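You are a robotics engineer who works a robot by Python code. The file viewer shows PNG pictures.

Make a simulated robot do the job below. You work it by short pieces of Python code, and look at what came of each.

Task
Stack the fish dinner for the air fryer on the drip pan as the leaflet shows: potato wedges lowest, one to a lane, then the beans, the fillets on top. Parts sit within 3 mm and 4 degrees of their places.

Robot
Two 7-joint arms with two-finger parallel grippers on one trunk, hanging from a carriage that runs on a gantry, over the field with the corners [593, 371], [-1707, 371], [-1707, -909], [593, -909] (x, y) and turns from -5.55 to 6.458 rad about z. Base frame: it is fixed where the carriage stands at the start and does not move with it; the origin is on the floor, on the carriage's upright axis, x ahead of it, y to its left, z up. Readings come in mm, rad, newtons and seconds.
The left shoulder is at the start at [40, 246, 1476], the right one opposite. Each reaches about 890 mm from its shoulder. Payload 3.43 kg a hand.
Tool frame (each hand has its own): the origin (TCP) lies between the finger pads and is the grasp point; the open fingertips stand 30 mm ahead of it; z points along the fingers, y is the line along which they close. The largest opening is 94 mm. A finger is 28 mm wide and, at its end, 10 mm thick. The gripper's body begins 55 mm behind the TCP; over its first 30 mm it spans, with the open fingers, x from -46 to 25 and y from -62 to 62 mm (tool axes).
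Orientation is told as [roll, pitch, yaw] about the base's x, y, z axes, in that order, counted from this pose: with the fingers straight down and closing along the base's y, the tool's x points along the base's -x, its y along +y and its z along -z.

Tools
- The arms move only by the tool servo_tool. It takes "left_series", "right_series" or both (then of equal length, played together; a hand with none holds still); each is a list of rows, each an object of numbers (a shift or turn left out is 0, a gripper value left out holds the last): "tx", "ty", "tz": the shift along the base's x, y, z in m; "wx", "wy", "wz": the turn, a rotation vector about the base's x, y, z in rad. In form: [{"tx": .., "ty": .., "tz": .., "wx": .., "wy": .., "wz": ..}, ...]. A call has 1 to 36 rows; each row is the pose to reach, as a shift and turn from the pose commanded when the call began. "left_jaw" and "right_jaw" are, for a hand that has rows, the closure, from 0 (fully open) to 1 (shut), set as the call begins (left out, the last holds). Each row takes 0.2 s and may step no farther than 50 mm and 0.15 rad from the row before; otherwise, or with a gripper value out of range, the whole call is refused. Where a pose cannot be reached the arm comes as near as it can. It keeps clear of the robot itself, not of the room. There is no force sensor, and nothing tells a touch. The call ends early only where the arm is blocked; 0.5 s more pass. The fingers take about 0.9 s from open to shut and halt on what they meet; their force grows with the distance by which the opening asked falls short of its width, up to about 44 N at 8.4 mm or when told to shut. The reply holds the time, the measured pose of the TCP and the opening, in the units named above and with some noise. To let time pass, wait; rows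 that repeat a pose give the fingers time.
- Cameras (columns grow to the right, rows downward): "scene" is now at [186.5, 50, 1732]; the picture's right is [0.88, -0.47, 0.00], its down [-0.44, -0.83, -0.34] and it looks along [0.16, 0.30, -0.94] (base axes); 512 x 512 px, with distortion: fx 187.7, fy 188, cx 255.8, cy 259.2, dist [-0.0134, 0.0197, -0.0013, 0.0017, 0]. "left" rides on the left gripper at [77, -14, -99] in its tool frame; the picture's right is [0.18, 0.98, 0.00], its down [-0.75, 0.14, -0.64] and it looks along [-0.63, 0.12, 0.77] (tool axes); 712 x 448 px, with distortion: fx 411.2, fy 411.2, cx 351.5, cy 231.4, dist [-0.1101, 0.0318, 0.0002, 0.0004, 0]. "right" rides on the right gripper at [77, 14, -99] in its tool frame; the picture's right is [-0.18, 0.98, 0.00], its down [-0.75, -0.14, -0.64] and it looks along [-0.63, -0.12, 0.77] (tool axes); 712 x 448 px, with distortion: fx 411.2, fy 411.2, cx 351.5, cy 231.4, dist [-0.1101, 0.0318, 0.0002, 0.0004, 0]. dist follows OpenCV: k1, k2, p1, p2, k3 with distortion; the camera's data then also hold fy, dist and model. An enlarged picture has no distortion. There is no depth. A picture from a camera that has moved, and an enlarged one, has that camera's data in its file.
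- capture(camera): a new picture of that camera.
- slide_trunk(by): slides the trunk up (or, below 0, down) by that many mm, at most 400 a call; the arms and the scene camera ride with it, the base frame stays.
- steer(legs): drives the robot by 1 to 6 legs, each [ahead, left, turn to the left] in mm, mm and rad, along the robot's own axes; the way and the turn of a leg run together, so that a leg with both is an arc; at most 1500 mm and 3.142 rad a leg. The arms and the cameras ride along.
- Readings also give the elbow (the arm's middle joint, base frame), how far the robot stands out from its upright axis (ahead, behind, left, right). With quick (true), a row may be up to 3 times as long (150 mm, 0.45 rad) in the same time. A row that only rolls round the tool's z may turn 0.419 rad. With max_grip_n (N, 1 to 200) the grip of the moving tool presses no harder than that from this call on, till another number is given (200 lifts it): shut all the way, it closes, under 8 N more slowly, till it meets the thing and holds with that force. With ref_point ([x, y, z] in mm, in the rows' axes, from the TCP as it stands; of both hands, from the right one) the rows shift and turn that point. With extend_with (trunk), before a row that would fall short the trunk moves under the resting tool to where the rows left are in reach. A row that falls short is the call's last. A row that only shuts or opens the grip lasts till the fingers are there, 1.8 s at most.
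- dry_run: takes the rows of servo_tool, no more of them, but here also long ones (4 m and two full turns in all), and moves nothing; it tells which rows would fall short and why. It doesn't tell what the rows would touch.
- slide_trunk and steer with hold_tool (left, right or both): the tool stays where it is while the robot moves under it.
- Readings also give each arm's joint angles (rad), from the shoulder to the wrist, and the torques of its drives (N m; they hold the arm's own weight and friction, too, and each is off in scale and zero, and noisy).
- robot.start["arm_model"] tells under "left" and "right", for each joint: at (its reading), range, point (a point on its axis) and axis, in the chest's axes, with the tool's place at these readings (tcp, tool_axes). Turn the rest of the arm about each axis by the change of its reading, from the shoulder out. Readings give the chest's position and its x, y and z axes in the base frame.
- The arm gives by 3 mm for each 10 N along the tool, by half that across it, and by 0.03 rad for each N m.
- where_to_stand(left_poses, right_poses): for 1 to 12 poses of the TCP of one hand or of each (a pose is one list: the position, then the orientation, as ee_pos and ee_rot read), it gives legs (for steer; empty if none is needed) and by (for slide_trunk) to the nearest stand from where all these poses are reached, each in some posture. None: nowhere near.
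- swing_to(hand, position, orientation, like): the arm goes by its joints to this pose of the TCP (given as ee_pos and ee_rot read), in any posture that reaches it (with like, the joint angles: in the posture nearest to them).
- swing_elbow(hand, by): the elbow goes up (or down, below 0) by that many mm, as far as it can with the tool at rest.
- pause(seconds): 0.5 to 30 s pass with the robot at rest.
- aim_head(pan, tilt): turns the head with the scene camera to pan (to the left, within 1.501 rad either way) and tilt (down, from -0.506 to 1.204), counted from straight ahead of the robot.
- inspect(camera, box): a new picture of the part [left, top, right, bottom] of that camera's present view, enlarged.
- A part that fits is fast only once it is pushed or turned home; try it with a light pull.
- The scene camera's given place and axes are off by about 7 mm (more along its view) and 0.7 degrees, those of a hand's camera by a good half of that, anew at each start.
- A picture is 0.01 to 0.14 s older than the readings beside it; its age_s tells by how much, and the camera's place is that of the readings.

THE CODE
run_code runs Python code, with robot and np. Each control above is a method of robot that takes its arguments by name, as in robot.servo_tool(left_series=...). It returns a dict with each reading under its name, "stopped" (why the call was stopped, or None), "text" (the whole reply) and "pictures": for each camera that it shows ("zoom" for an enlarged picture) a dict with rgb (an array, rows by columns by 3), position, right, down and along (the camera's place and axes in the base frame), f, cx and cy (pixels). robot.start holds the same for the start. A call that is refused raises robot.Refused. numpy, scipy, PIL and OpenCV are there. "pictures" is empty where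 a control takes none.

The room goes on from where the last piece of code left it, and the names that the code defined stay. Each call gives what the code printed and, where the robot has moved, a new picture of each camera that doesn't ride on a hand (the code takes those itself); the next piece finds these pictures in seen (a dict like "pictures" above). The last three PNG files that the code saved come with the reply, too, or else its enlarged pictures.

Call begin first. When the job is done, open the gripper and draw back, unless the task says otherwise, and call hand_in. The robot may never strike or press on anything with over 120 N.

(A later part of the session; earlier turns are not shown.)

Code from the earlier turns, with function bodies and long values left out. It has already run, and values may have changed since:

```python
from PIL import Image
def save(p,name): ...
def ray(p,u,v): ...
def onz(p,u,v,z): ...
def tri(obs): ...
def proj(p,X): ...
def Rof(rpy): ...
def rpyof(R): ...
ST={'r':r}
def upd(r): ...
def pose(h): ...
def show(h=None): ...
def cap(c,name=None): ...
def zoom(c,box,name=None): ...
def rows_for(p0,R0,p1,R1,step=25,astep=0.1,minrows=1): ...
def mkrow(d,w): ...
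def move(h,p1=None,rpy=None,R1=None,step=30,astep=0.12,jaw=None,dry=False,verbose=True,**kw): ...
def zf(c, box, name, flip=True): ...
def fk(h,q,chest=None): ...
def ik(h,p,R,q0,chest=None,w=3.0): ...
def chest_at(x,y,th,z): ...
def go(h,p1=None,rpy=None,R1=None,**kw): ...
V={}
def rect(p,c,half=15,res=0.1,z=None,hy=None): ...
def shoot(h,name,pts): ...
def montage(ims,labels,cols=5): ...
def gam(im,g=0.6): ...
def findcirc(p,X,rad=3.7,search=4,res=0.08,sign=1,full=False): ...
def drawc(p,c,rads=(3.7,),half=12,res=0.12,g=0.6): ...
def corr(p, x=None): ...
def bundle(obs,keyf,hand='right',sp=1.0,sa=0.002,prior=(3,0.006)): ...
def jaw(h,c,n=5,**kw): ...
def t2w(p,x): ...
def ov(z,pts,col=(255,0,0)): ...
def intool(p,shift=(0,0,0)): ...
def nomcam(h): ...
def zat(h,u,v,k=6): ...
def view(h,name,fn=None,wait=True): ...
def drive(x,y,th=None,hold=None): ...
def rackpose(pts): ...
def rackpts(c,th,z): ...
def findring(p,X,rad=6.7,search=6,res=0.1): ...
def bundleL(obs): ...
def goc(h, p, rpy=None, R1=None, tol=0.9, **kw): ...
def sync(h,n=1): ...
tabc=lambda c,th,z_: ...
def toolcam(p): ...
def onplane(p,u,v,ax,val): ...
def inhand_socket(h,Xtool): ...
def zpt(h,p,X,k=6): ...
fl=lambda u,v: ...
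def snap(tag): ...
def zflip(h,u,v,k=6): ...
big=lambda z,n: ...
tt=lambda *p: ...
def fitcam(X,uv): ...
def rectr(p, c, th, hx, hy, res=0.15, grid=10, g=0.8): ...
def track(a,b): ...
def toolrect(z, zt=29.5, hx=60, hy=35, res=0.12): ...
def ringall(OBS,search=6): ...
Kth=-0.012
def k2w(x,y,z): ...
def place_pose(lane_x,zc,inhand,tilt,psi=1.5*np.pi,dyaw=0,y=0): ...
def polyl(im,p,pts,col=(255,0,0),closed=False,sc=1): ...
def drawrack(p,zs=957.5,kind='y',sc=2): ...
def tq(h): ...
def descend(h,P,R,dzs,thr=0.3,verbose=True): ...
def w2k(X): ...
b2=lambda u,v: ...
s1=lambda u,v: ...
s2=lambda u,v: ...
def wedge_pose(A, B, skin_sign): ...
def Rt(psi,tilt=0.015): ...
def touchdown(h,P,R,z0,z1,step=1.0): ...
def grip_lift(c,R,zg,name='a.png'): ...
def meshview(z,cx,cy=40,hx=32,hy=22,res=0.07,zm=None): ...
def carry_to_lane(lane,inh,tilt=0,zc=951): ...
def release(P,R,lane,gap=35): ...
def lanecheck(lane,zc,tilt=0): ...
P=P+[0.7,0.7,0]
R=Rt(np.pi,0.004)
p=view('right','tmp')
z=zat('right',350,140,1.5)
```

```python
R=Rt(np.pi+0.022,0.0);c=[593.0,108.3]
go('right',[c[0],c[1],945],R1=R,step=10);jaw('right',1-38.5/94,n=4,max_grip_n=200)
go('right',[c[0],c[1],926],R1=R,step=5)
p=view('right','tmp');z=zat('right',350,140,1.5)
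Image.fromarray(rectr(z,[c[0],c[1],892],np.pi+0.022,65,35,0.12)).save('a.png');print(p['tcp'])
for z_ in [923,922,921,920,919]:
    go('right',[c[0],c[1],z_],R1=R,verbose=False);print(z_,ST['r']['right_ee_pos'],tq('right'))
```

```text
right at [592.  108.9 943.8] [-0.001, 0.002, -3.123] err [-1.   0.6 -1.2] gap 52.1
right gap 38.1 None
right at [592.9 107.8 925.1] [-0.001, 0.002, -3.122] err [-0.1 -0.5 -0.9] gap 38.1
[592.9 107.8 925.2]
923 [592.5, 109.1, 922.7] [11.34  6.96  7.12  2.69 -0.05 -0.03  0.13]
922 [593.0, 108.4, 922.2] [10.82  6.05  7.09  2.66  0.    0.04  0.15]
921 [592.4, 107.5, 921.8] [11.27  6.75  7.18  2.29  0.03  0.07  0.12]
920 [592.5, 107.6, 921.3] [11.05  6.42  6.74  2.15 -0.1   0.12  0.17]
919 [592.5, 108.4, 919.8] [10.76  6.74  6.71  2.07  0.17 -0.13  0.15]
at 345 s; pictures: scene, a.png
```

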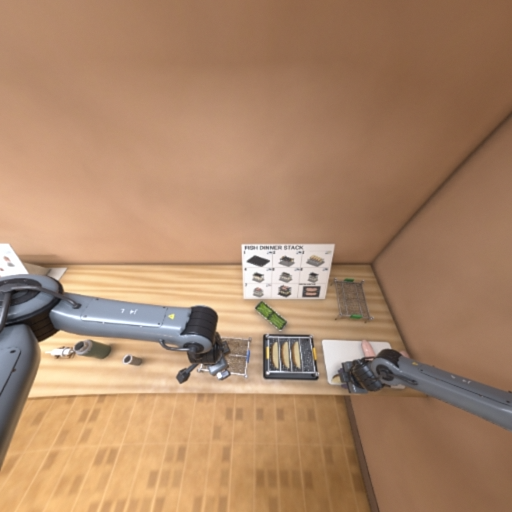

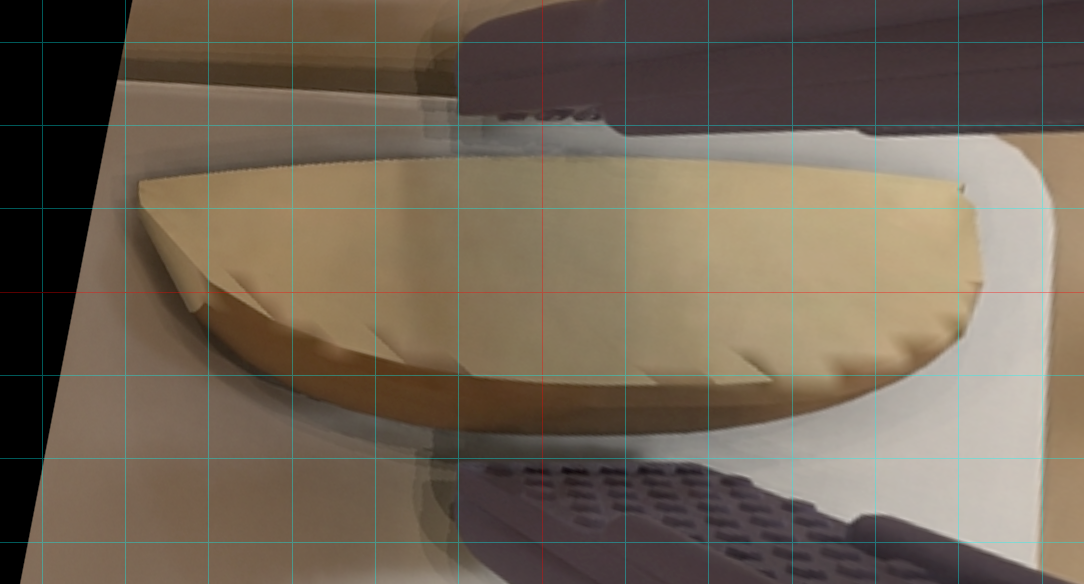

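```python
zh=grip_lift(c,R,919.3)
```

```text
right gap 29.9 None
right at [593.2 108.  934.8] [-0.001, 0.001, -3.123] err [ 0.2 -0.3  0.5] gap 29.9
gap 29.9
at 350 s; pictures: scene, a.png
```

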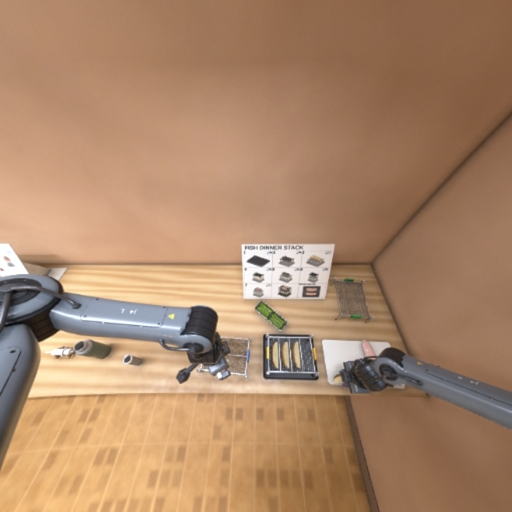

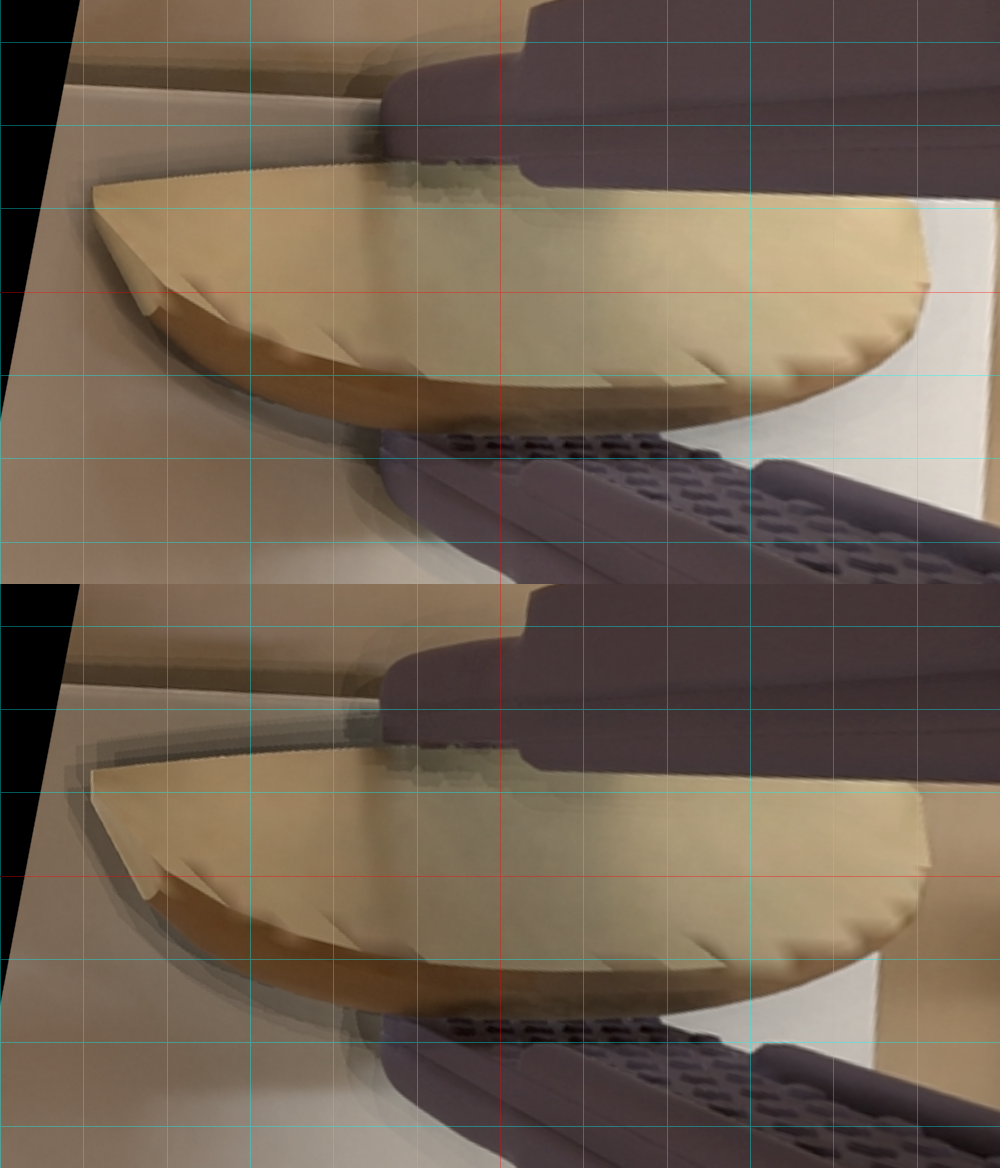

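```python
Kc=np.array([380.0,187.6])
P,R=carry_to_lane(63.5,(0.0,-0.4),tilt=-0.14,zc=974)
P=P-[0,0,23]
d=descend('right',P,R,[18,12,6,3,0])
z=lanecheck(66.5,951,-0.14)
Image.fromarray(drawrack(zat('right',380,150,1.5),sc=1)).save('b.png')
```

```text
right at [ 438.9  186.7 1003.1] [0.143, 0.0, -1.583] err [-0.8 -0.1 -0.7] gap 29.9
18 [439.2, 187.6, 998.1] [18.17  9.12 -0.24 -0.11  0.16]
12 [439.3, 185.3, 992.2] [18.16  8.74 -0.22 -0.18  0.25]
6 [440.0, 185.9, 986.0] [17.54  9.03 -0.22 -0.05  0.14]
3 [438.7, 187.3, 983.2] [17.47  8.93 -0.21 -0.2   0.16]
0 [438.8, 186.5, 979.5] [18.37  9.09 -0.23 -0.19  0.15]
at 361 s; pictures: scene, a.png, b.png
```

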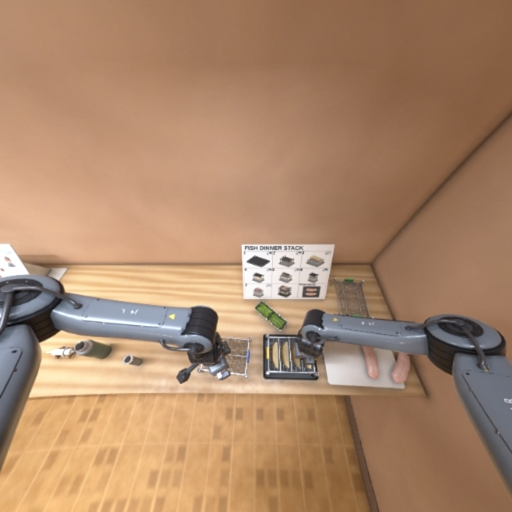

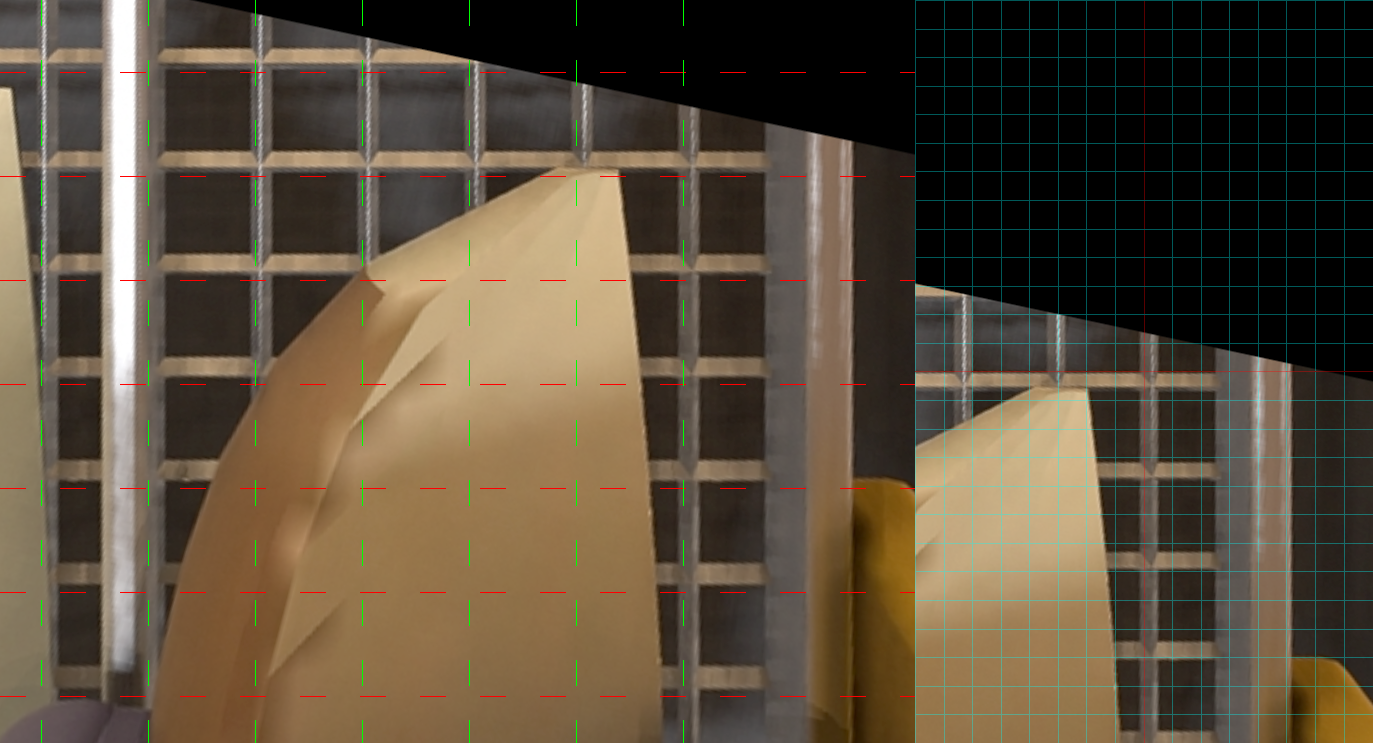

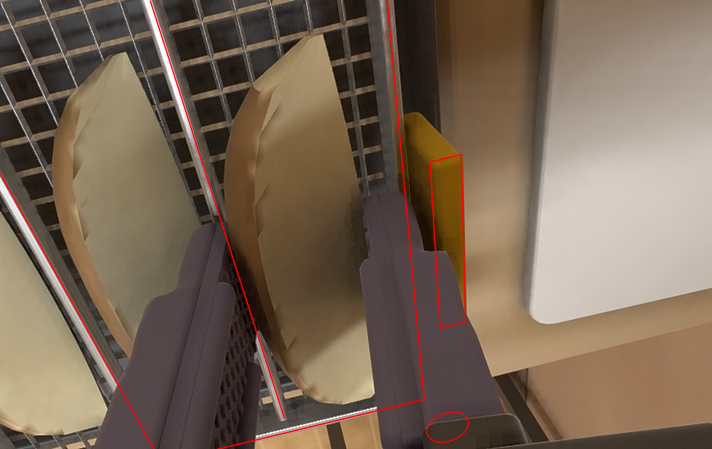

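```python
P=P+[3.4,2.2,-1.3];go('right',P,R1=R,step=1.5);print(tq('right'))
z=lanecheck(66.5,949.5,-0.14)
```

```text
right at [442.3 188.4 978.9] [0.143, 0.0, -1.585] err [-0.8 -0.6 -0.6] gap 29.9
[18.54  1.26  8.99  1.93 -0.33 -0.19  0.21]
at 363 s; pictures: scene, a.png
```

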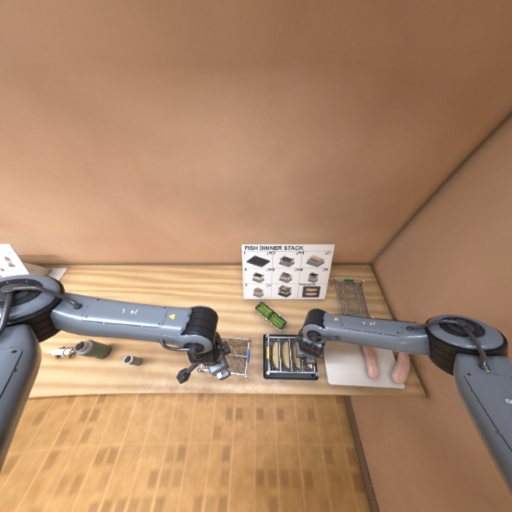

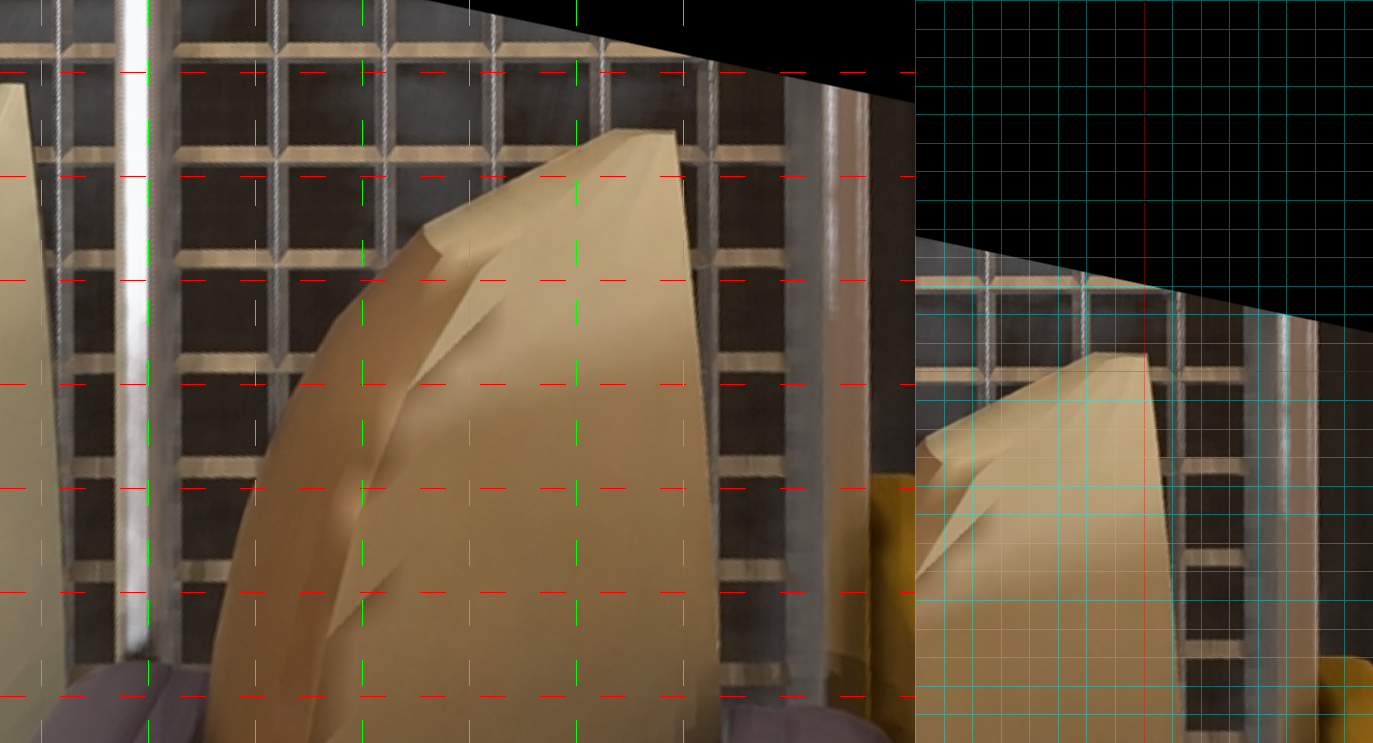

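```python
P=P+[0.3,0.2,0];go('right',P,R1=R,step=1.5)
jaw('right',1-34/94,n=6);print(tq('right'))
view('right','tmp');save(zat('right',380,150,1.5),'a.png')
go('right',P-R[:,2]*30,R1=R,step=6,verbose=False)
go('right',k2w(66,20,1015),[0,0,1.5*np.pi],step=15,jaw=0,verbose=False);jaw('right',0,n=3)
p=view('right','tmp');z=zpt('right',p,k2w(50,5,938),1.5)
Image.fromarray(rectr(z,k2w(44,0,938.5),Kth,62,72,0.14)).save('b.png')
```

```text
right at [442.4 188.4 978.9] [0.141, 0.0, -1.585] err [-1.  -0.8 -0.6] gap 29.9
right gap 34.3 None
[17.82  2.26  8.23  1.34 -0.58 -0.25  0.14]
right gap 93.9 None
at 369 s; pictures: scene, a.png, b.png
```

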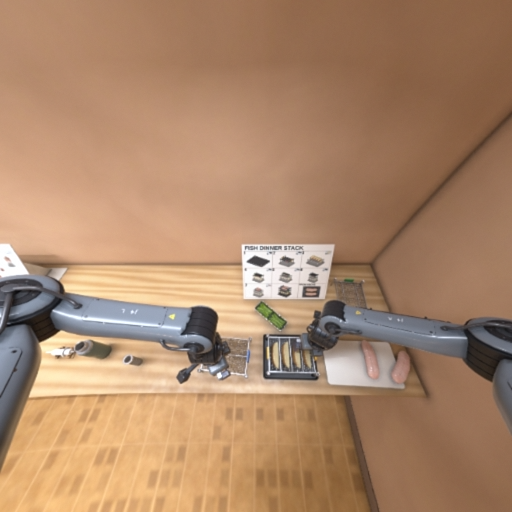

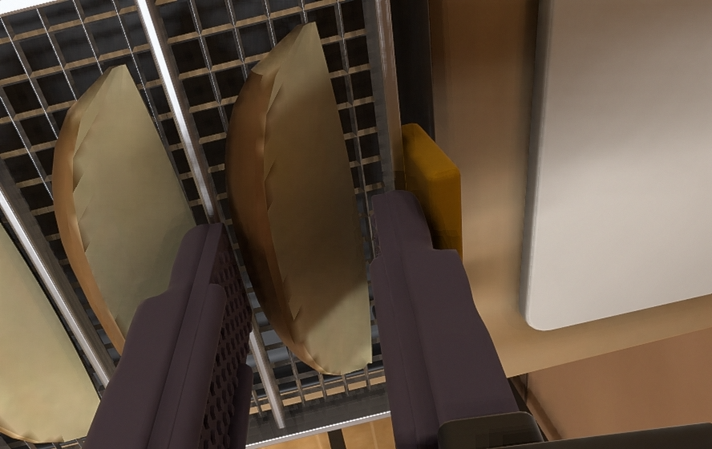

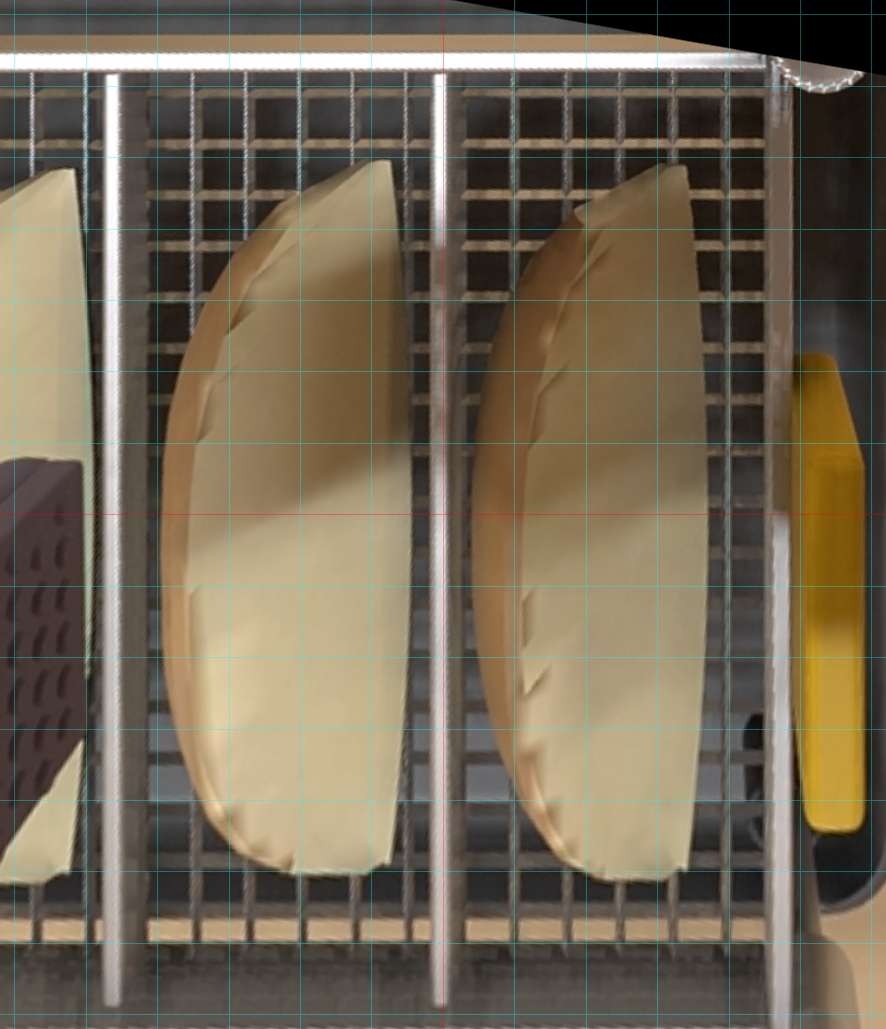

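```python
Kc=np.array([382.0,188.4])
R=Rof([0,0,1.5*np.pi+Kth])
jaw('right',1-62/94,n=4,max_grip_n=200);g=ST['r']['right_finger_gap']
P=k2w(46.0+g/2,0,977)
go('right',P+[0,0,25],R1=R,step=10);d=descend('right',P,R,[14,8,4,2,0])
def tipcheck(lane,name='a.png',uv=None):
    p=view('right','tmp');z=zpt('right',p,k2w(lane+5,35,938),2.5)
    a=meshview(z,lane,30,32,26);b=rectr(z,k2w(lane+12.9,49,938.5),Kth,16,26,0.07,grid=2)
    Image.fromarray(np.hstack([a,b])).save(name);return z
z=tipcheck(66.5);save(V['tmp'],'b.png')
```

```text
right gap 62.0 None
right at [ 458.9  186.7 1001. ] [-0.004, -0.001, -1.577] err [-0.1 -0.8 -1. ] gap 62.0
14 [458.2, 187.6, 990.5] [17.51  9.27  0.02 -0.06  0.22]
8 [458.5, 186.7, 984.0] [ 1.722e+01  8.810e+00  1.000e-02 -9.000e-02  1.300e-01]
4 [459.6, 187.6, 981.3] [16.95  8.93  0.1   0.1   0.12]
2 [458.6, 187.6, 978.9] [16.84  8.59 -0.02  0.03  0.15]
0 [460.2, 186.6, 976.0] [17.08  8.76  0.07 -0.13  0.18]
at 375 s; pictures: scene, a.png, b.png
```

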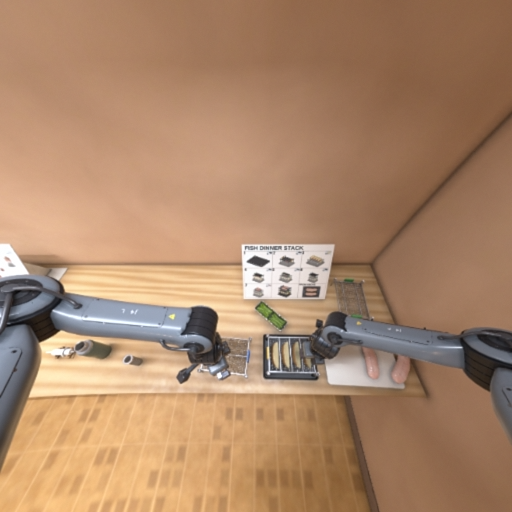

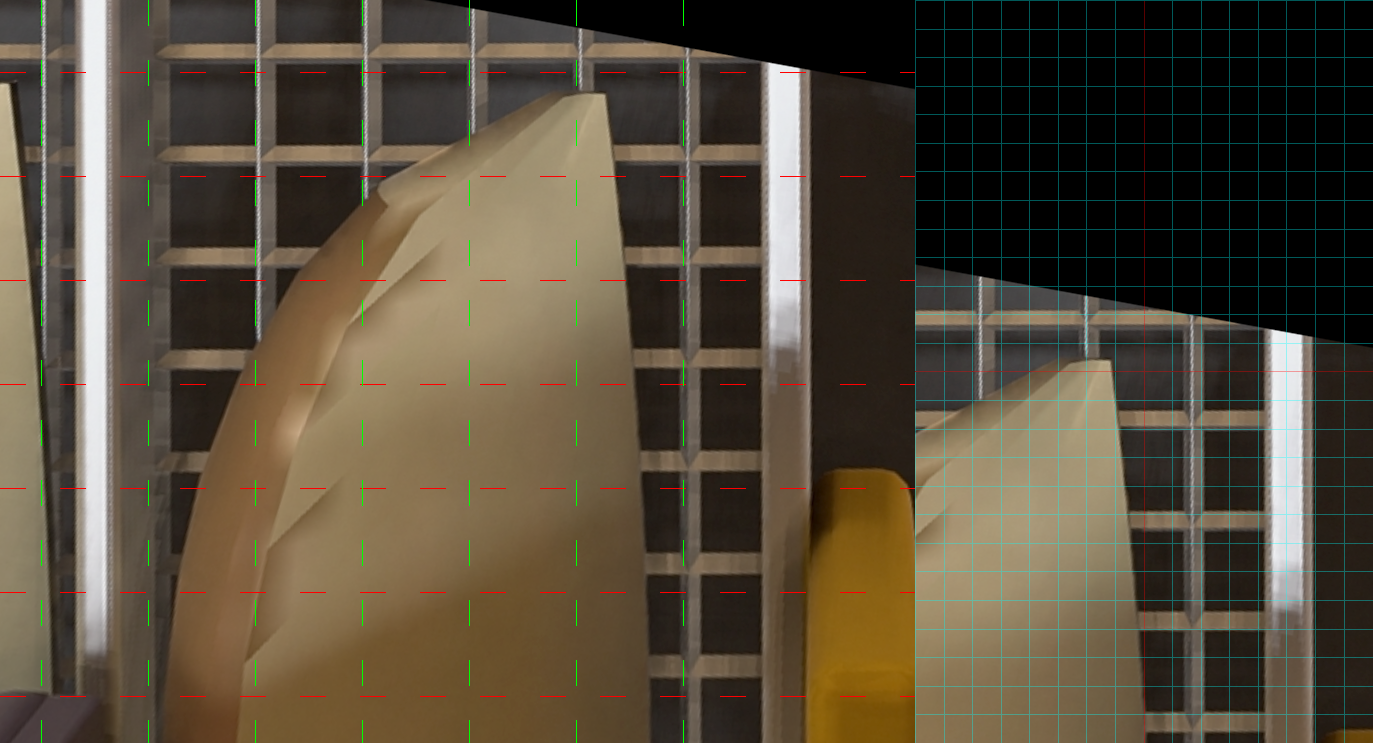

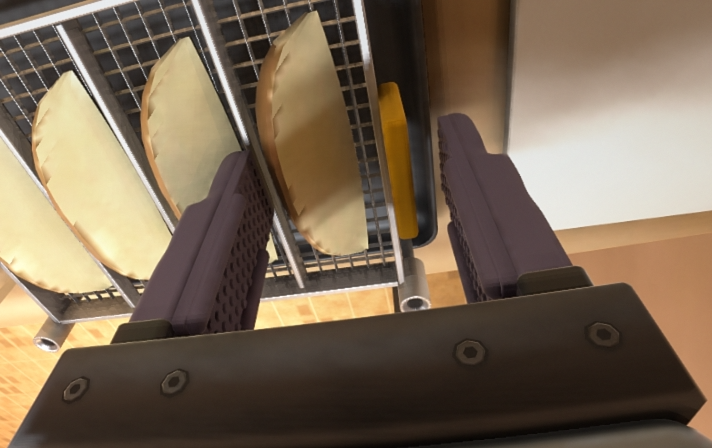

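```python
P=P+[5,0,0];go('right',P,R1=R,step=1);print(tq('right'))
z=tipcheck(66.5)
```

```text
right at [463.9 189.  977.1] [-0.003, 0.001, -1.577] err [-0.1  1.5  0.1] gap 62.0
[17.31  2.23  8.76  2.39 -0.03  0.    0.08]
at 377 s; pictures: scene, a.png
```

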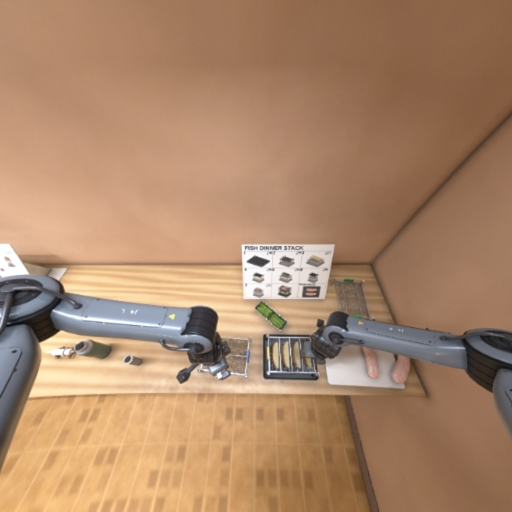

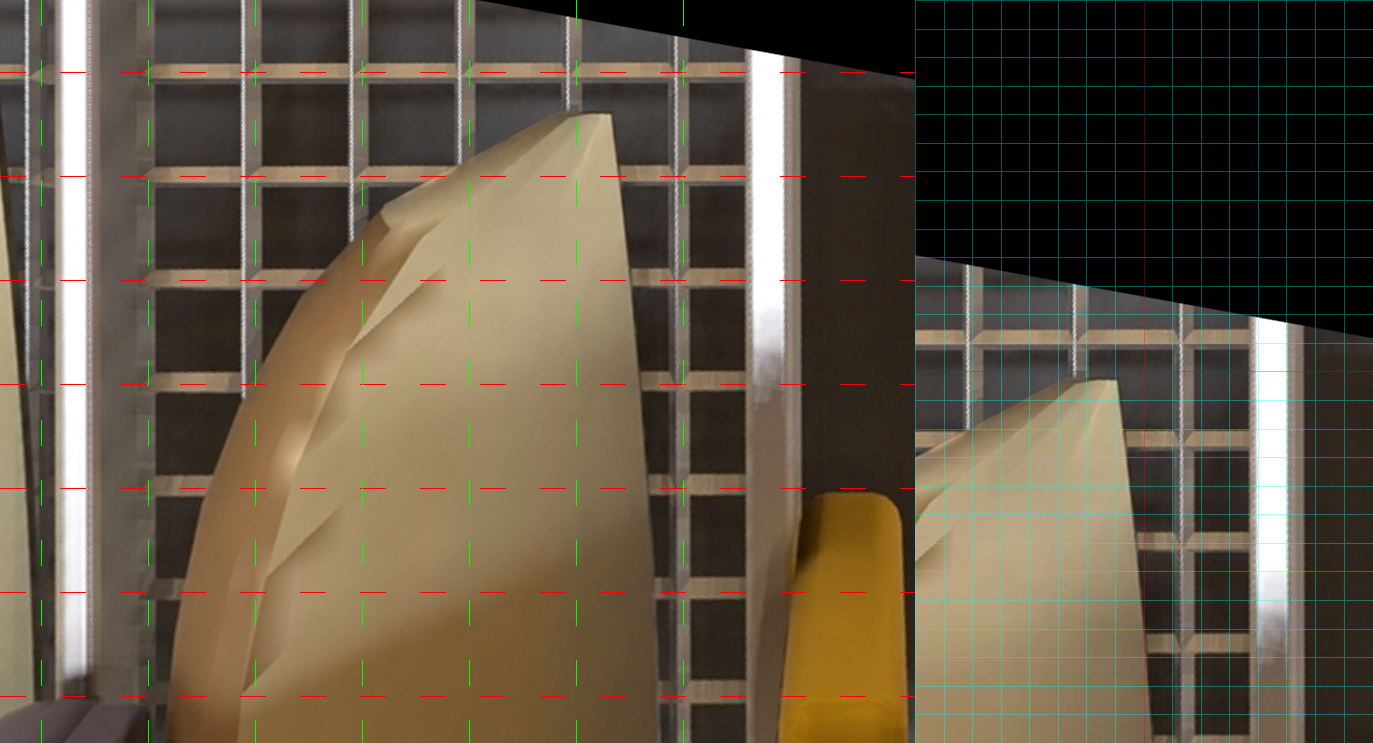

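```python
P=P+[1.3,0,0];go('right',P,R1=R,step=0.7)
z=tipcheck(66.5)
go('right',P+[-2,0,0],R1=R,step=2,verbose=False);go('right',P+[-2,0,50],R1=R,step=12,verbose=False)
R=Rof([0,0,np.pi+Kth])
go('right',k2w(-64,-3,1030),R1=R,step=20,jaw=0);jaw('right',0,n=3)
go('right',k2w(-64,-3,1003),R1=R,step=10);show('right')
p=view('right','tmp');z=zat('right',350,170,1.3)
Image.fromarray(rectr(z,k2w(-66.5,0,938.5),Kth,60,75,0.15)).save('b.png')
```

```text
right at [465.3 187.5 976. ] [-0.004, 0.001, -1.577] err [ 0.  0. -1.] gap 62.0
right at [ 318.9  184.6 1030.6] [-0.001, 0.003, 3.127] err [ 0.9 -1.6  0.6] gap 94.2
right gap 94.2 None
right at [ 318.   185.5 1003.1] [0.001, 0.003, 3.129] err [ 0.  -0.7  0.1] gap 94.2
right [318.0, 185.5, 1003.1] [0.001, 0.003, 3.129] gap 94.2 elbow [586.5, 158.3, 1367.3] q [1.08, 0.353, -1.796, 1.646, -1.199, -0.487, 1.267]
t 384.5 stopped None base [253.9, -167.9, 1.575] chest z 1528.5
at 385 s; pictures: scene, a.png, b.png
```

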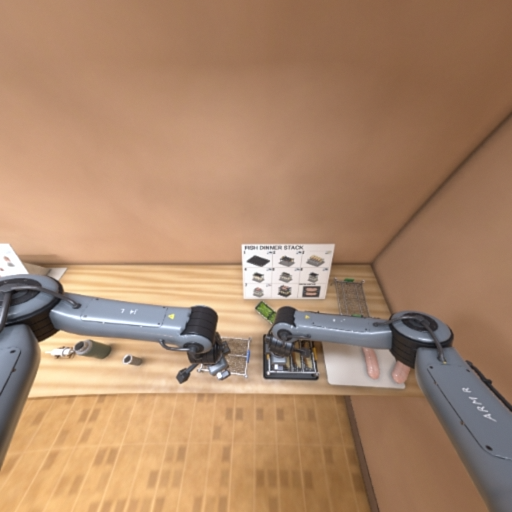

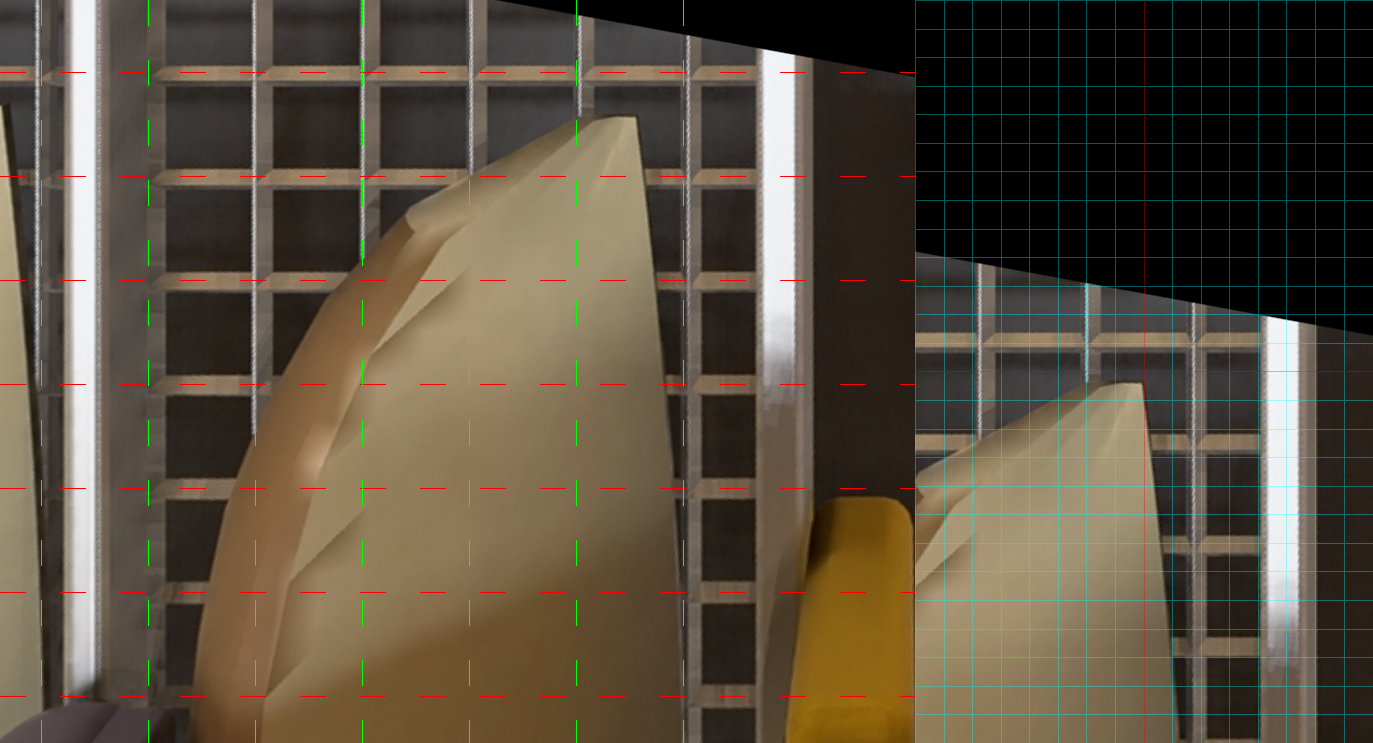

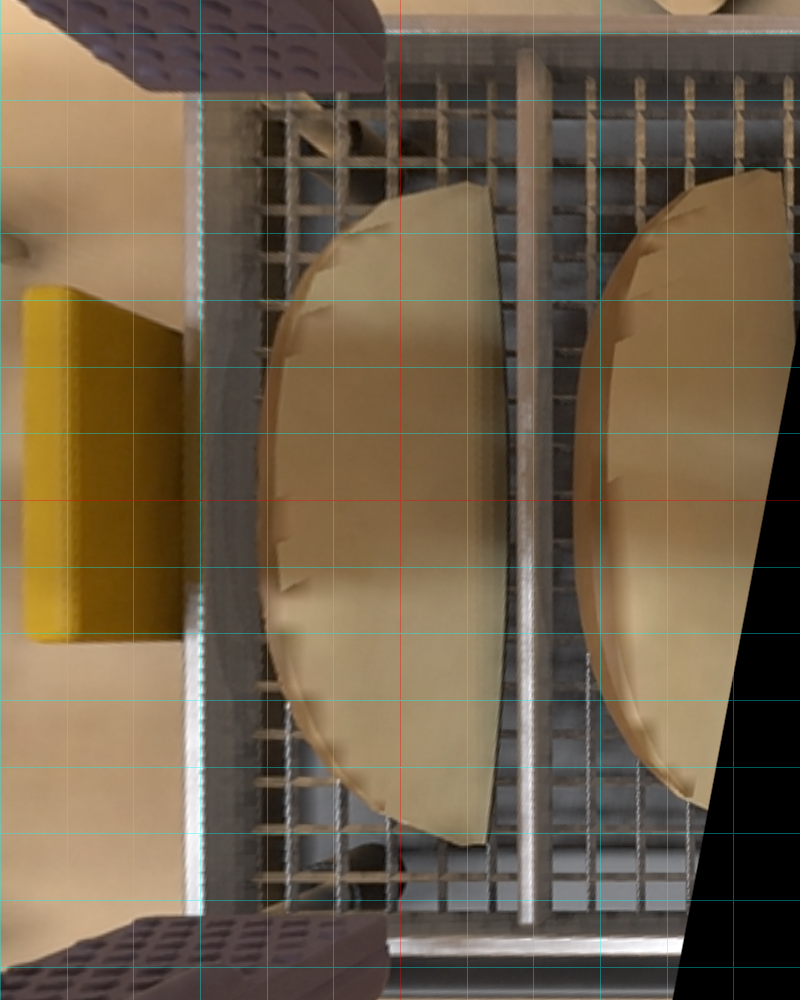

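```python
P=k2w(-64,-3,973.5)
d=descend('right',P,R,[15,8,4,2,0])
def sideview(lane):
    view('right','tmp');z=zat('right',350,170,1.3);return rectr(z,k2w(lane,0,938.5),Kth,45,70,0.15)
a=sideview(-66.5)
if d is None:
    P=P+[0,4.5,0];go('right',P,R1=R,step=1);print(tq('right'))
b=sideview(-66.5)
Image.fromarray(np.hstack([a,b])).save('a.png')
```

```text
15 [318.4, 185.5, 986.0] [18.52  9.83  0.08  0.05  0.12]
8 [316.3, 186.1, 980.8] [18.87  9.87 -0.12  0.02  0.26]
4 [316.2, 185.3, 976.6] [18.26  9.13  0.   -0.08  0.16]
2 [317.1, 186.8, 974.4] [17.99  9.35 -0.03 -0.02  0.13]
0 [317.7, 184.4, 973.3] [18.15  9.62 -0.1   0.08  0.24]
right at [317.3 189.3 974.1] [0.001, 0.001, 3.129] err [-0.7 -1.4  0.6] gap 94.2
[18.58 -0.81  9.37  2.66  0.03  0.    0.22]
at 391 s; pictures: scene, a.png
```

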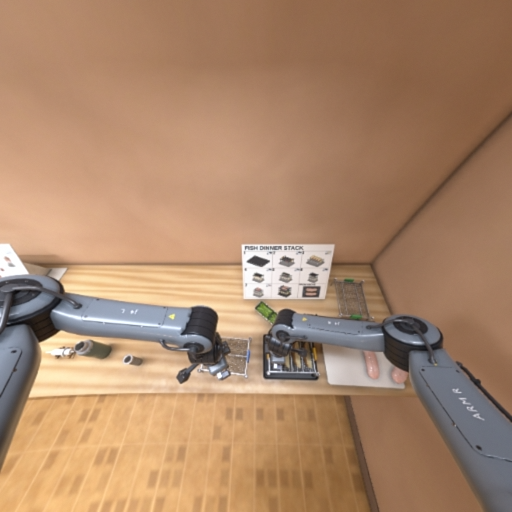

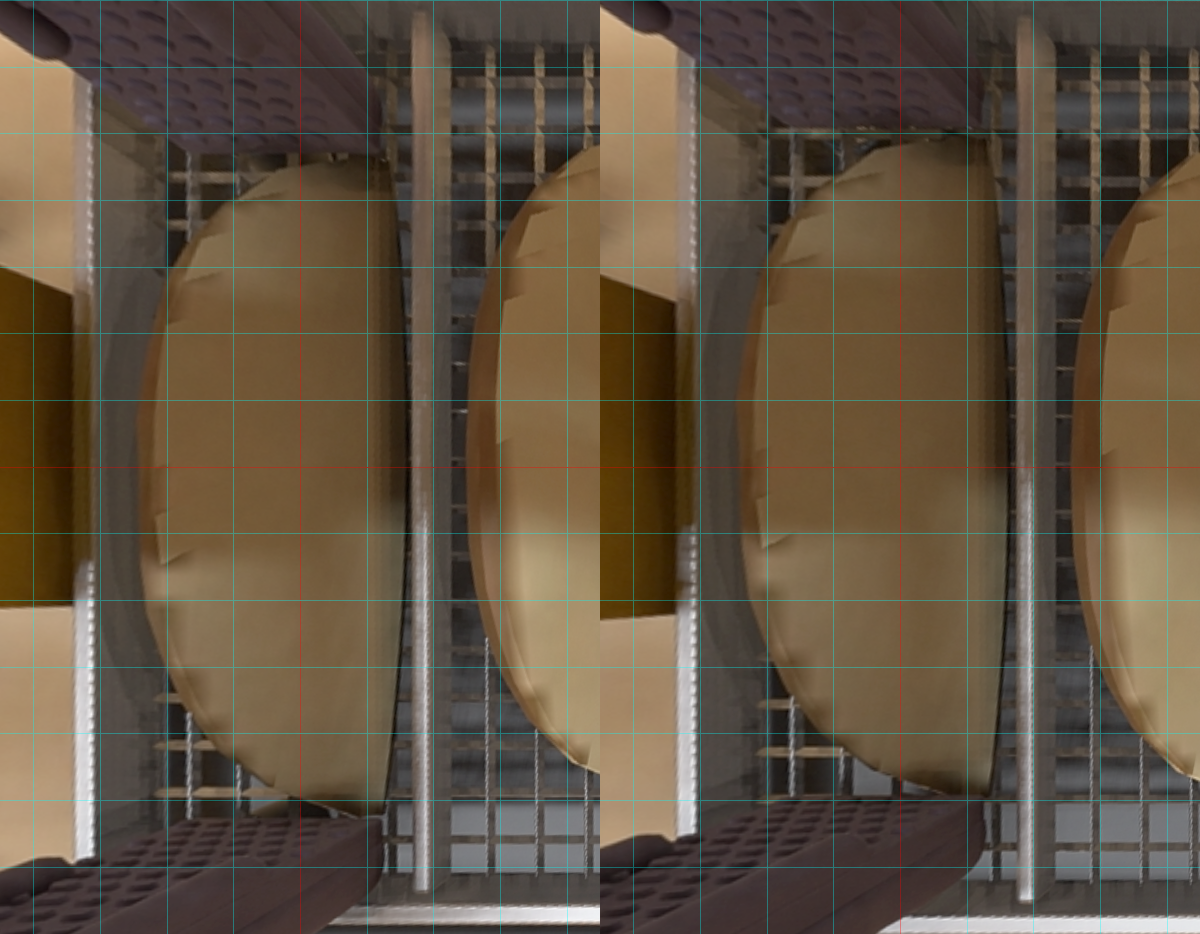

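```python
go('right',P+[0,-1.0,0],R1=R,step=1,verbose=False);go('right',P+[0,-1.0,50],R1=R,step=8,verbose=False)
R=Rof([0,0.3,1.5*np.pi+Kth])
go('right',k2w(-40,-20,1090),R1=R,step=20);show('right')
p=view('right','tmp');za=zpt('right',p,k2w(-44,0,938),2.2)
go('right',k2w(45,-20,1090),R1=R,step=20)
p=view('right','tmp');zb=zpt('right',p,k2w(44,0,938),2.2)
Image.fromarray(np.hstack([rectr(za,k2w(-44,0,937),Kth,52,72,0.14),rectr(zb,k2w(44,0,937),Kth,52,72,0.14)])).save('a.png')
```

```text
right at [ 342.   168.5 1089.4] [-0.003, 0.3, -1.579] err [ 0.2 -0.4 -0.6] gap 94.2
right [342.0, 168.5, 1089.4] [-0.003, 0.3, -1.579] gap 94.2 elbow [582.6, 195.9, 1470.2] q [1.433, 0.339, -2.1, 2.101, -1.176, -0.691, 0.175]
t 396.7 stopped None base [253.9, -167.9, 1.575] chest z 1530.8
right at [ 425.   167.8 1088.7] [-0.004, 0.302, -1.58] err [-1.8 -0.1 -1.3] gap 94.2
at 399 s; pictures: scene, a.png
```

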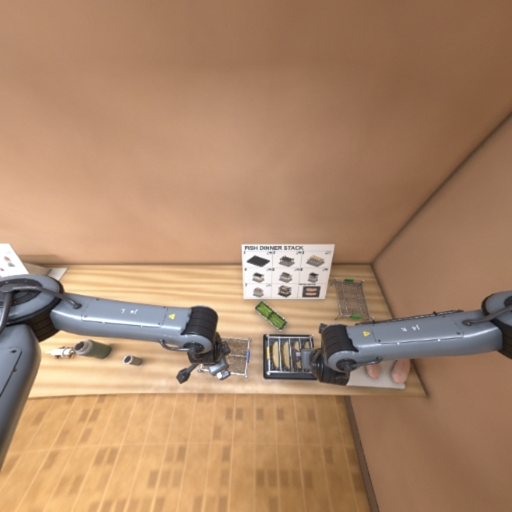

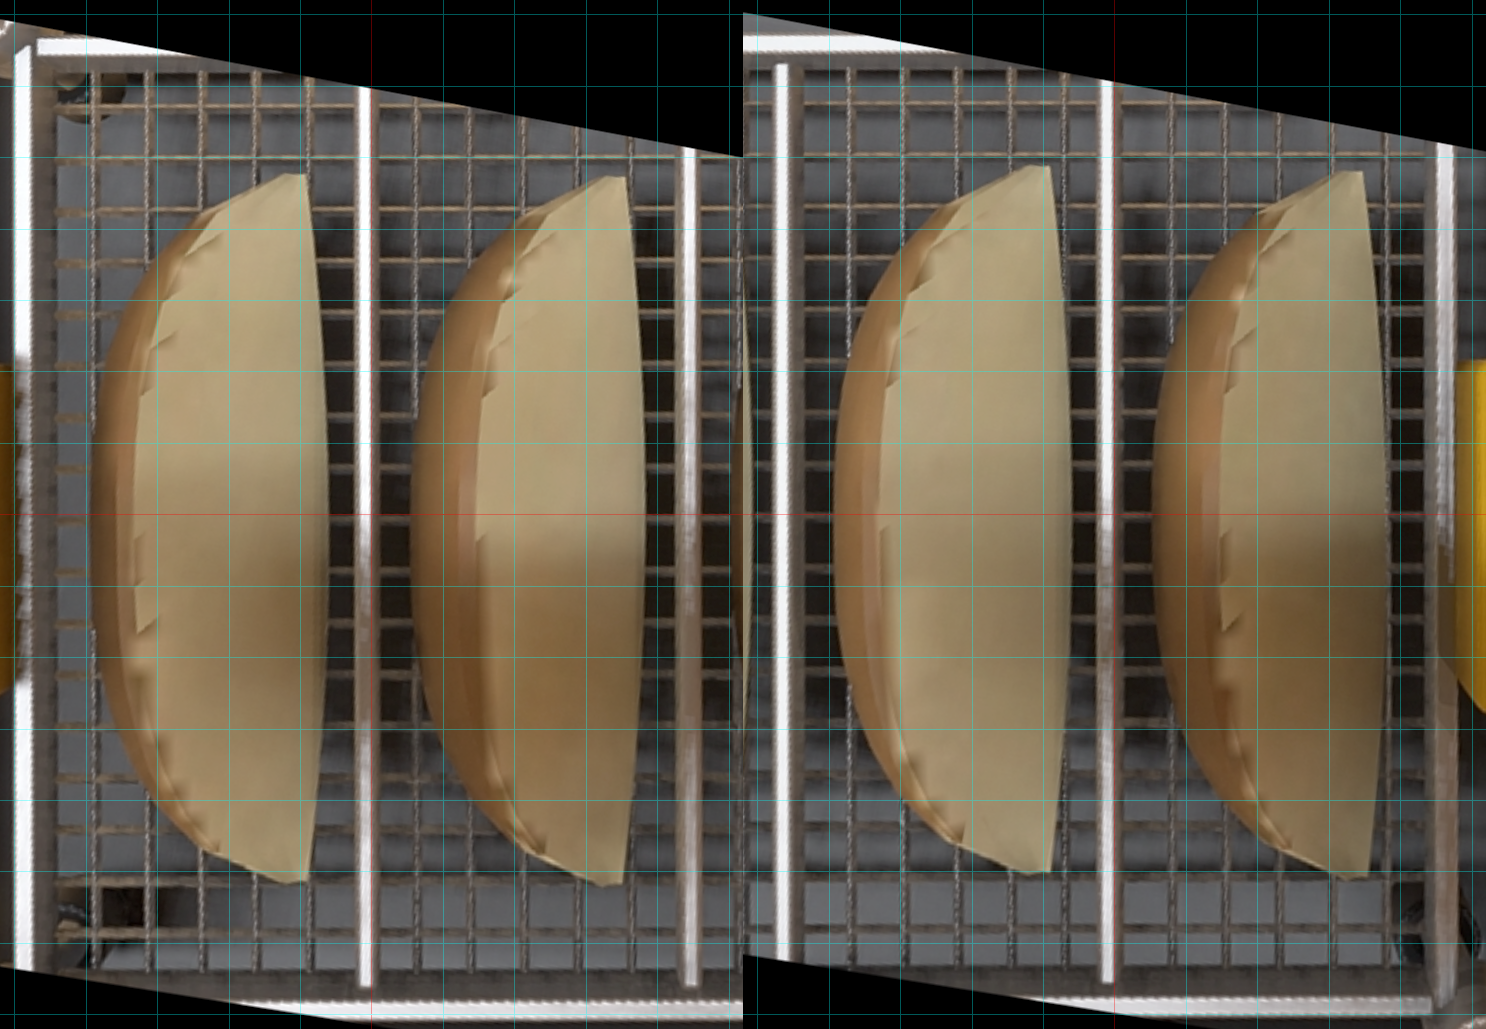

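```python
go('right',[600,250,1090],[0,0,1.25*np.pi],step=30)
go('right',[735,395,1080],[0,0.15,np.pi],step=25);show('right')
p=view('right','gr1')
go('right',[715,330,1060],[0,0.1,np.pi/2+0.2],step=25);show('right')
p=view('right','gr2')
Image.fromarray(np.vstack([V[n]['rgb'] for n in ['gr1','gr2']])).save('a.png')
```

```text
right at [ 600.6  248.1 1087.8] [0.002, -0.003, -2.353] err [ 0.6 -1.9 -2.2] gap 94.2
right at [ 735.8  394.1 1079.6] [0.001, 0.146, 3.14] err [ 0.8 -0.9 -0.4] gap 94.2
right [735.8, 394.1, 1079.6] [0.001, 0.146, 3.14] gap 94.2 elbow [701.2, 140.1, 1471.1] q [1.428, 0.726, -2.021, 0.927, -1.1, 0.087, 0.283]
t 403.0 stopped None base [253.9, -167.9, 1.575] chest z 1524.9
right at [ 712.9  330.8 1059.5] [-0.002, 0.101, 1.768] err [-2.1  0.8 -0.5] gap 94.2
right [712.9, 330.8, 1059.5] [-0.002, 0.101, 1.768] gap 94.2 elbow [739.0, 98.6, 1446.0] q [1.248, 0.874, -1.707, 1.089, -1.234, -0.009, 1.602]
t 406.3 stopped None base [253.9, -167.9, 1.575] chest z 1525.8
at 407 s; pictures: scene, a.png
```

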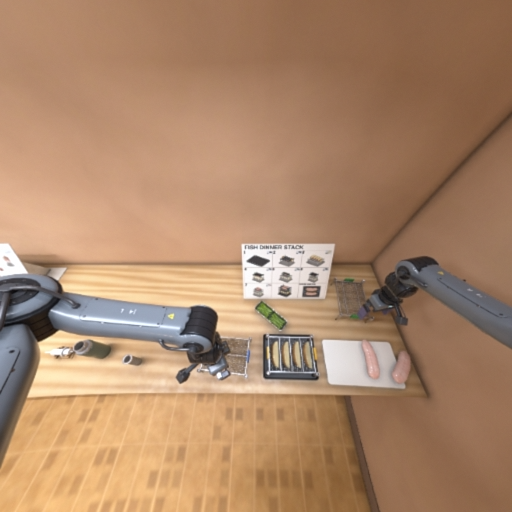

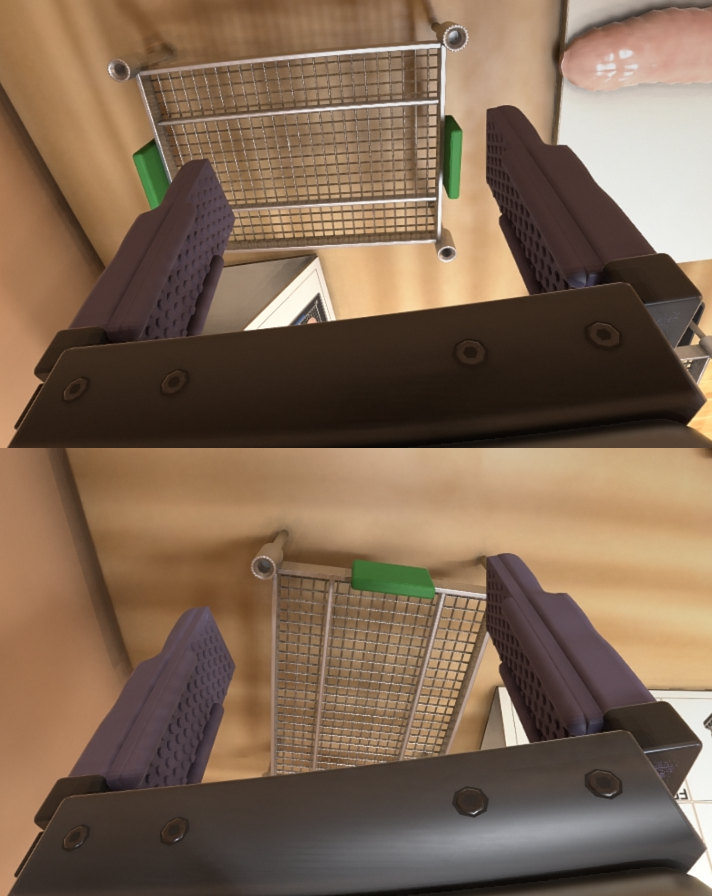

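```python
g1=V['gr1']
a=tri([(g1,456,38),(V['gr2'],264,567-448)]);print(a)
zs=a[0][2]
GS0={'C':onz(g1,456,38,951),'A':onz(g1,447,254,951),'D':onz(g1,118,70,951)}
Gc,Gth,res=rackpose(GS0);print(Gc,Gth,res)
GS=rackpts(Gc,Gth,951);OBS=[]
shoot('right','gr2',GS)
tabG=Gc+94.8*np.array([np.cos(Gth),np.sin(Gth)]);print(tabG)
go('right',[tabG[0]+20,tabG[1]+45,1070],[0,0.1,Gth+1.5*np.pi],step=25);shoot('right','gr3',GS)
go('right',[tabG[0]+35,tabG[1],1040],[0,0.1,Gth+1.5*np.pi],step=25);shoot('right','gr4',GS)
ringall(OBS)
```

```text
(array([761.3640915 , 335.31565236, 953.59459535]), [0.6, 0.6])
[702.13326934 436.19286401] -1.6743645920040038 [[0.1, -0.5], [-0.5, -0.3], [0.3, 0.8]]
[692.33254082 341.90084038]
right at [ 711.1  387.5 1070.5] [0.004, 0.097, 3.044] err [-1.2  0.6  0.5] gap 94.2
right at [ 726.4  342.8 1038.3] [0.003, 0.098, 3.041] err [-0.9  0.9 -1.7] gap 94.2
gr2 A [629.09 345.52 951.  ] 0.11
gr2 C [762.14 336.97 951.  ] 0.4
gr3 A [622.09 349.82 951.  ] 0.52
gr3 B [636.82 532.31 951.  ] 0.13
gr3 D [780.78 524.96 951.  ] 0.41
gr4 A [622.99 349.52 951.  ] 0.48
gr4 C [761.54 335.37 951.  ] 0.54
at 412 s; pictures: scene, a.png
```

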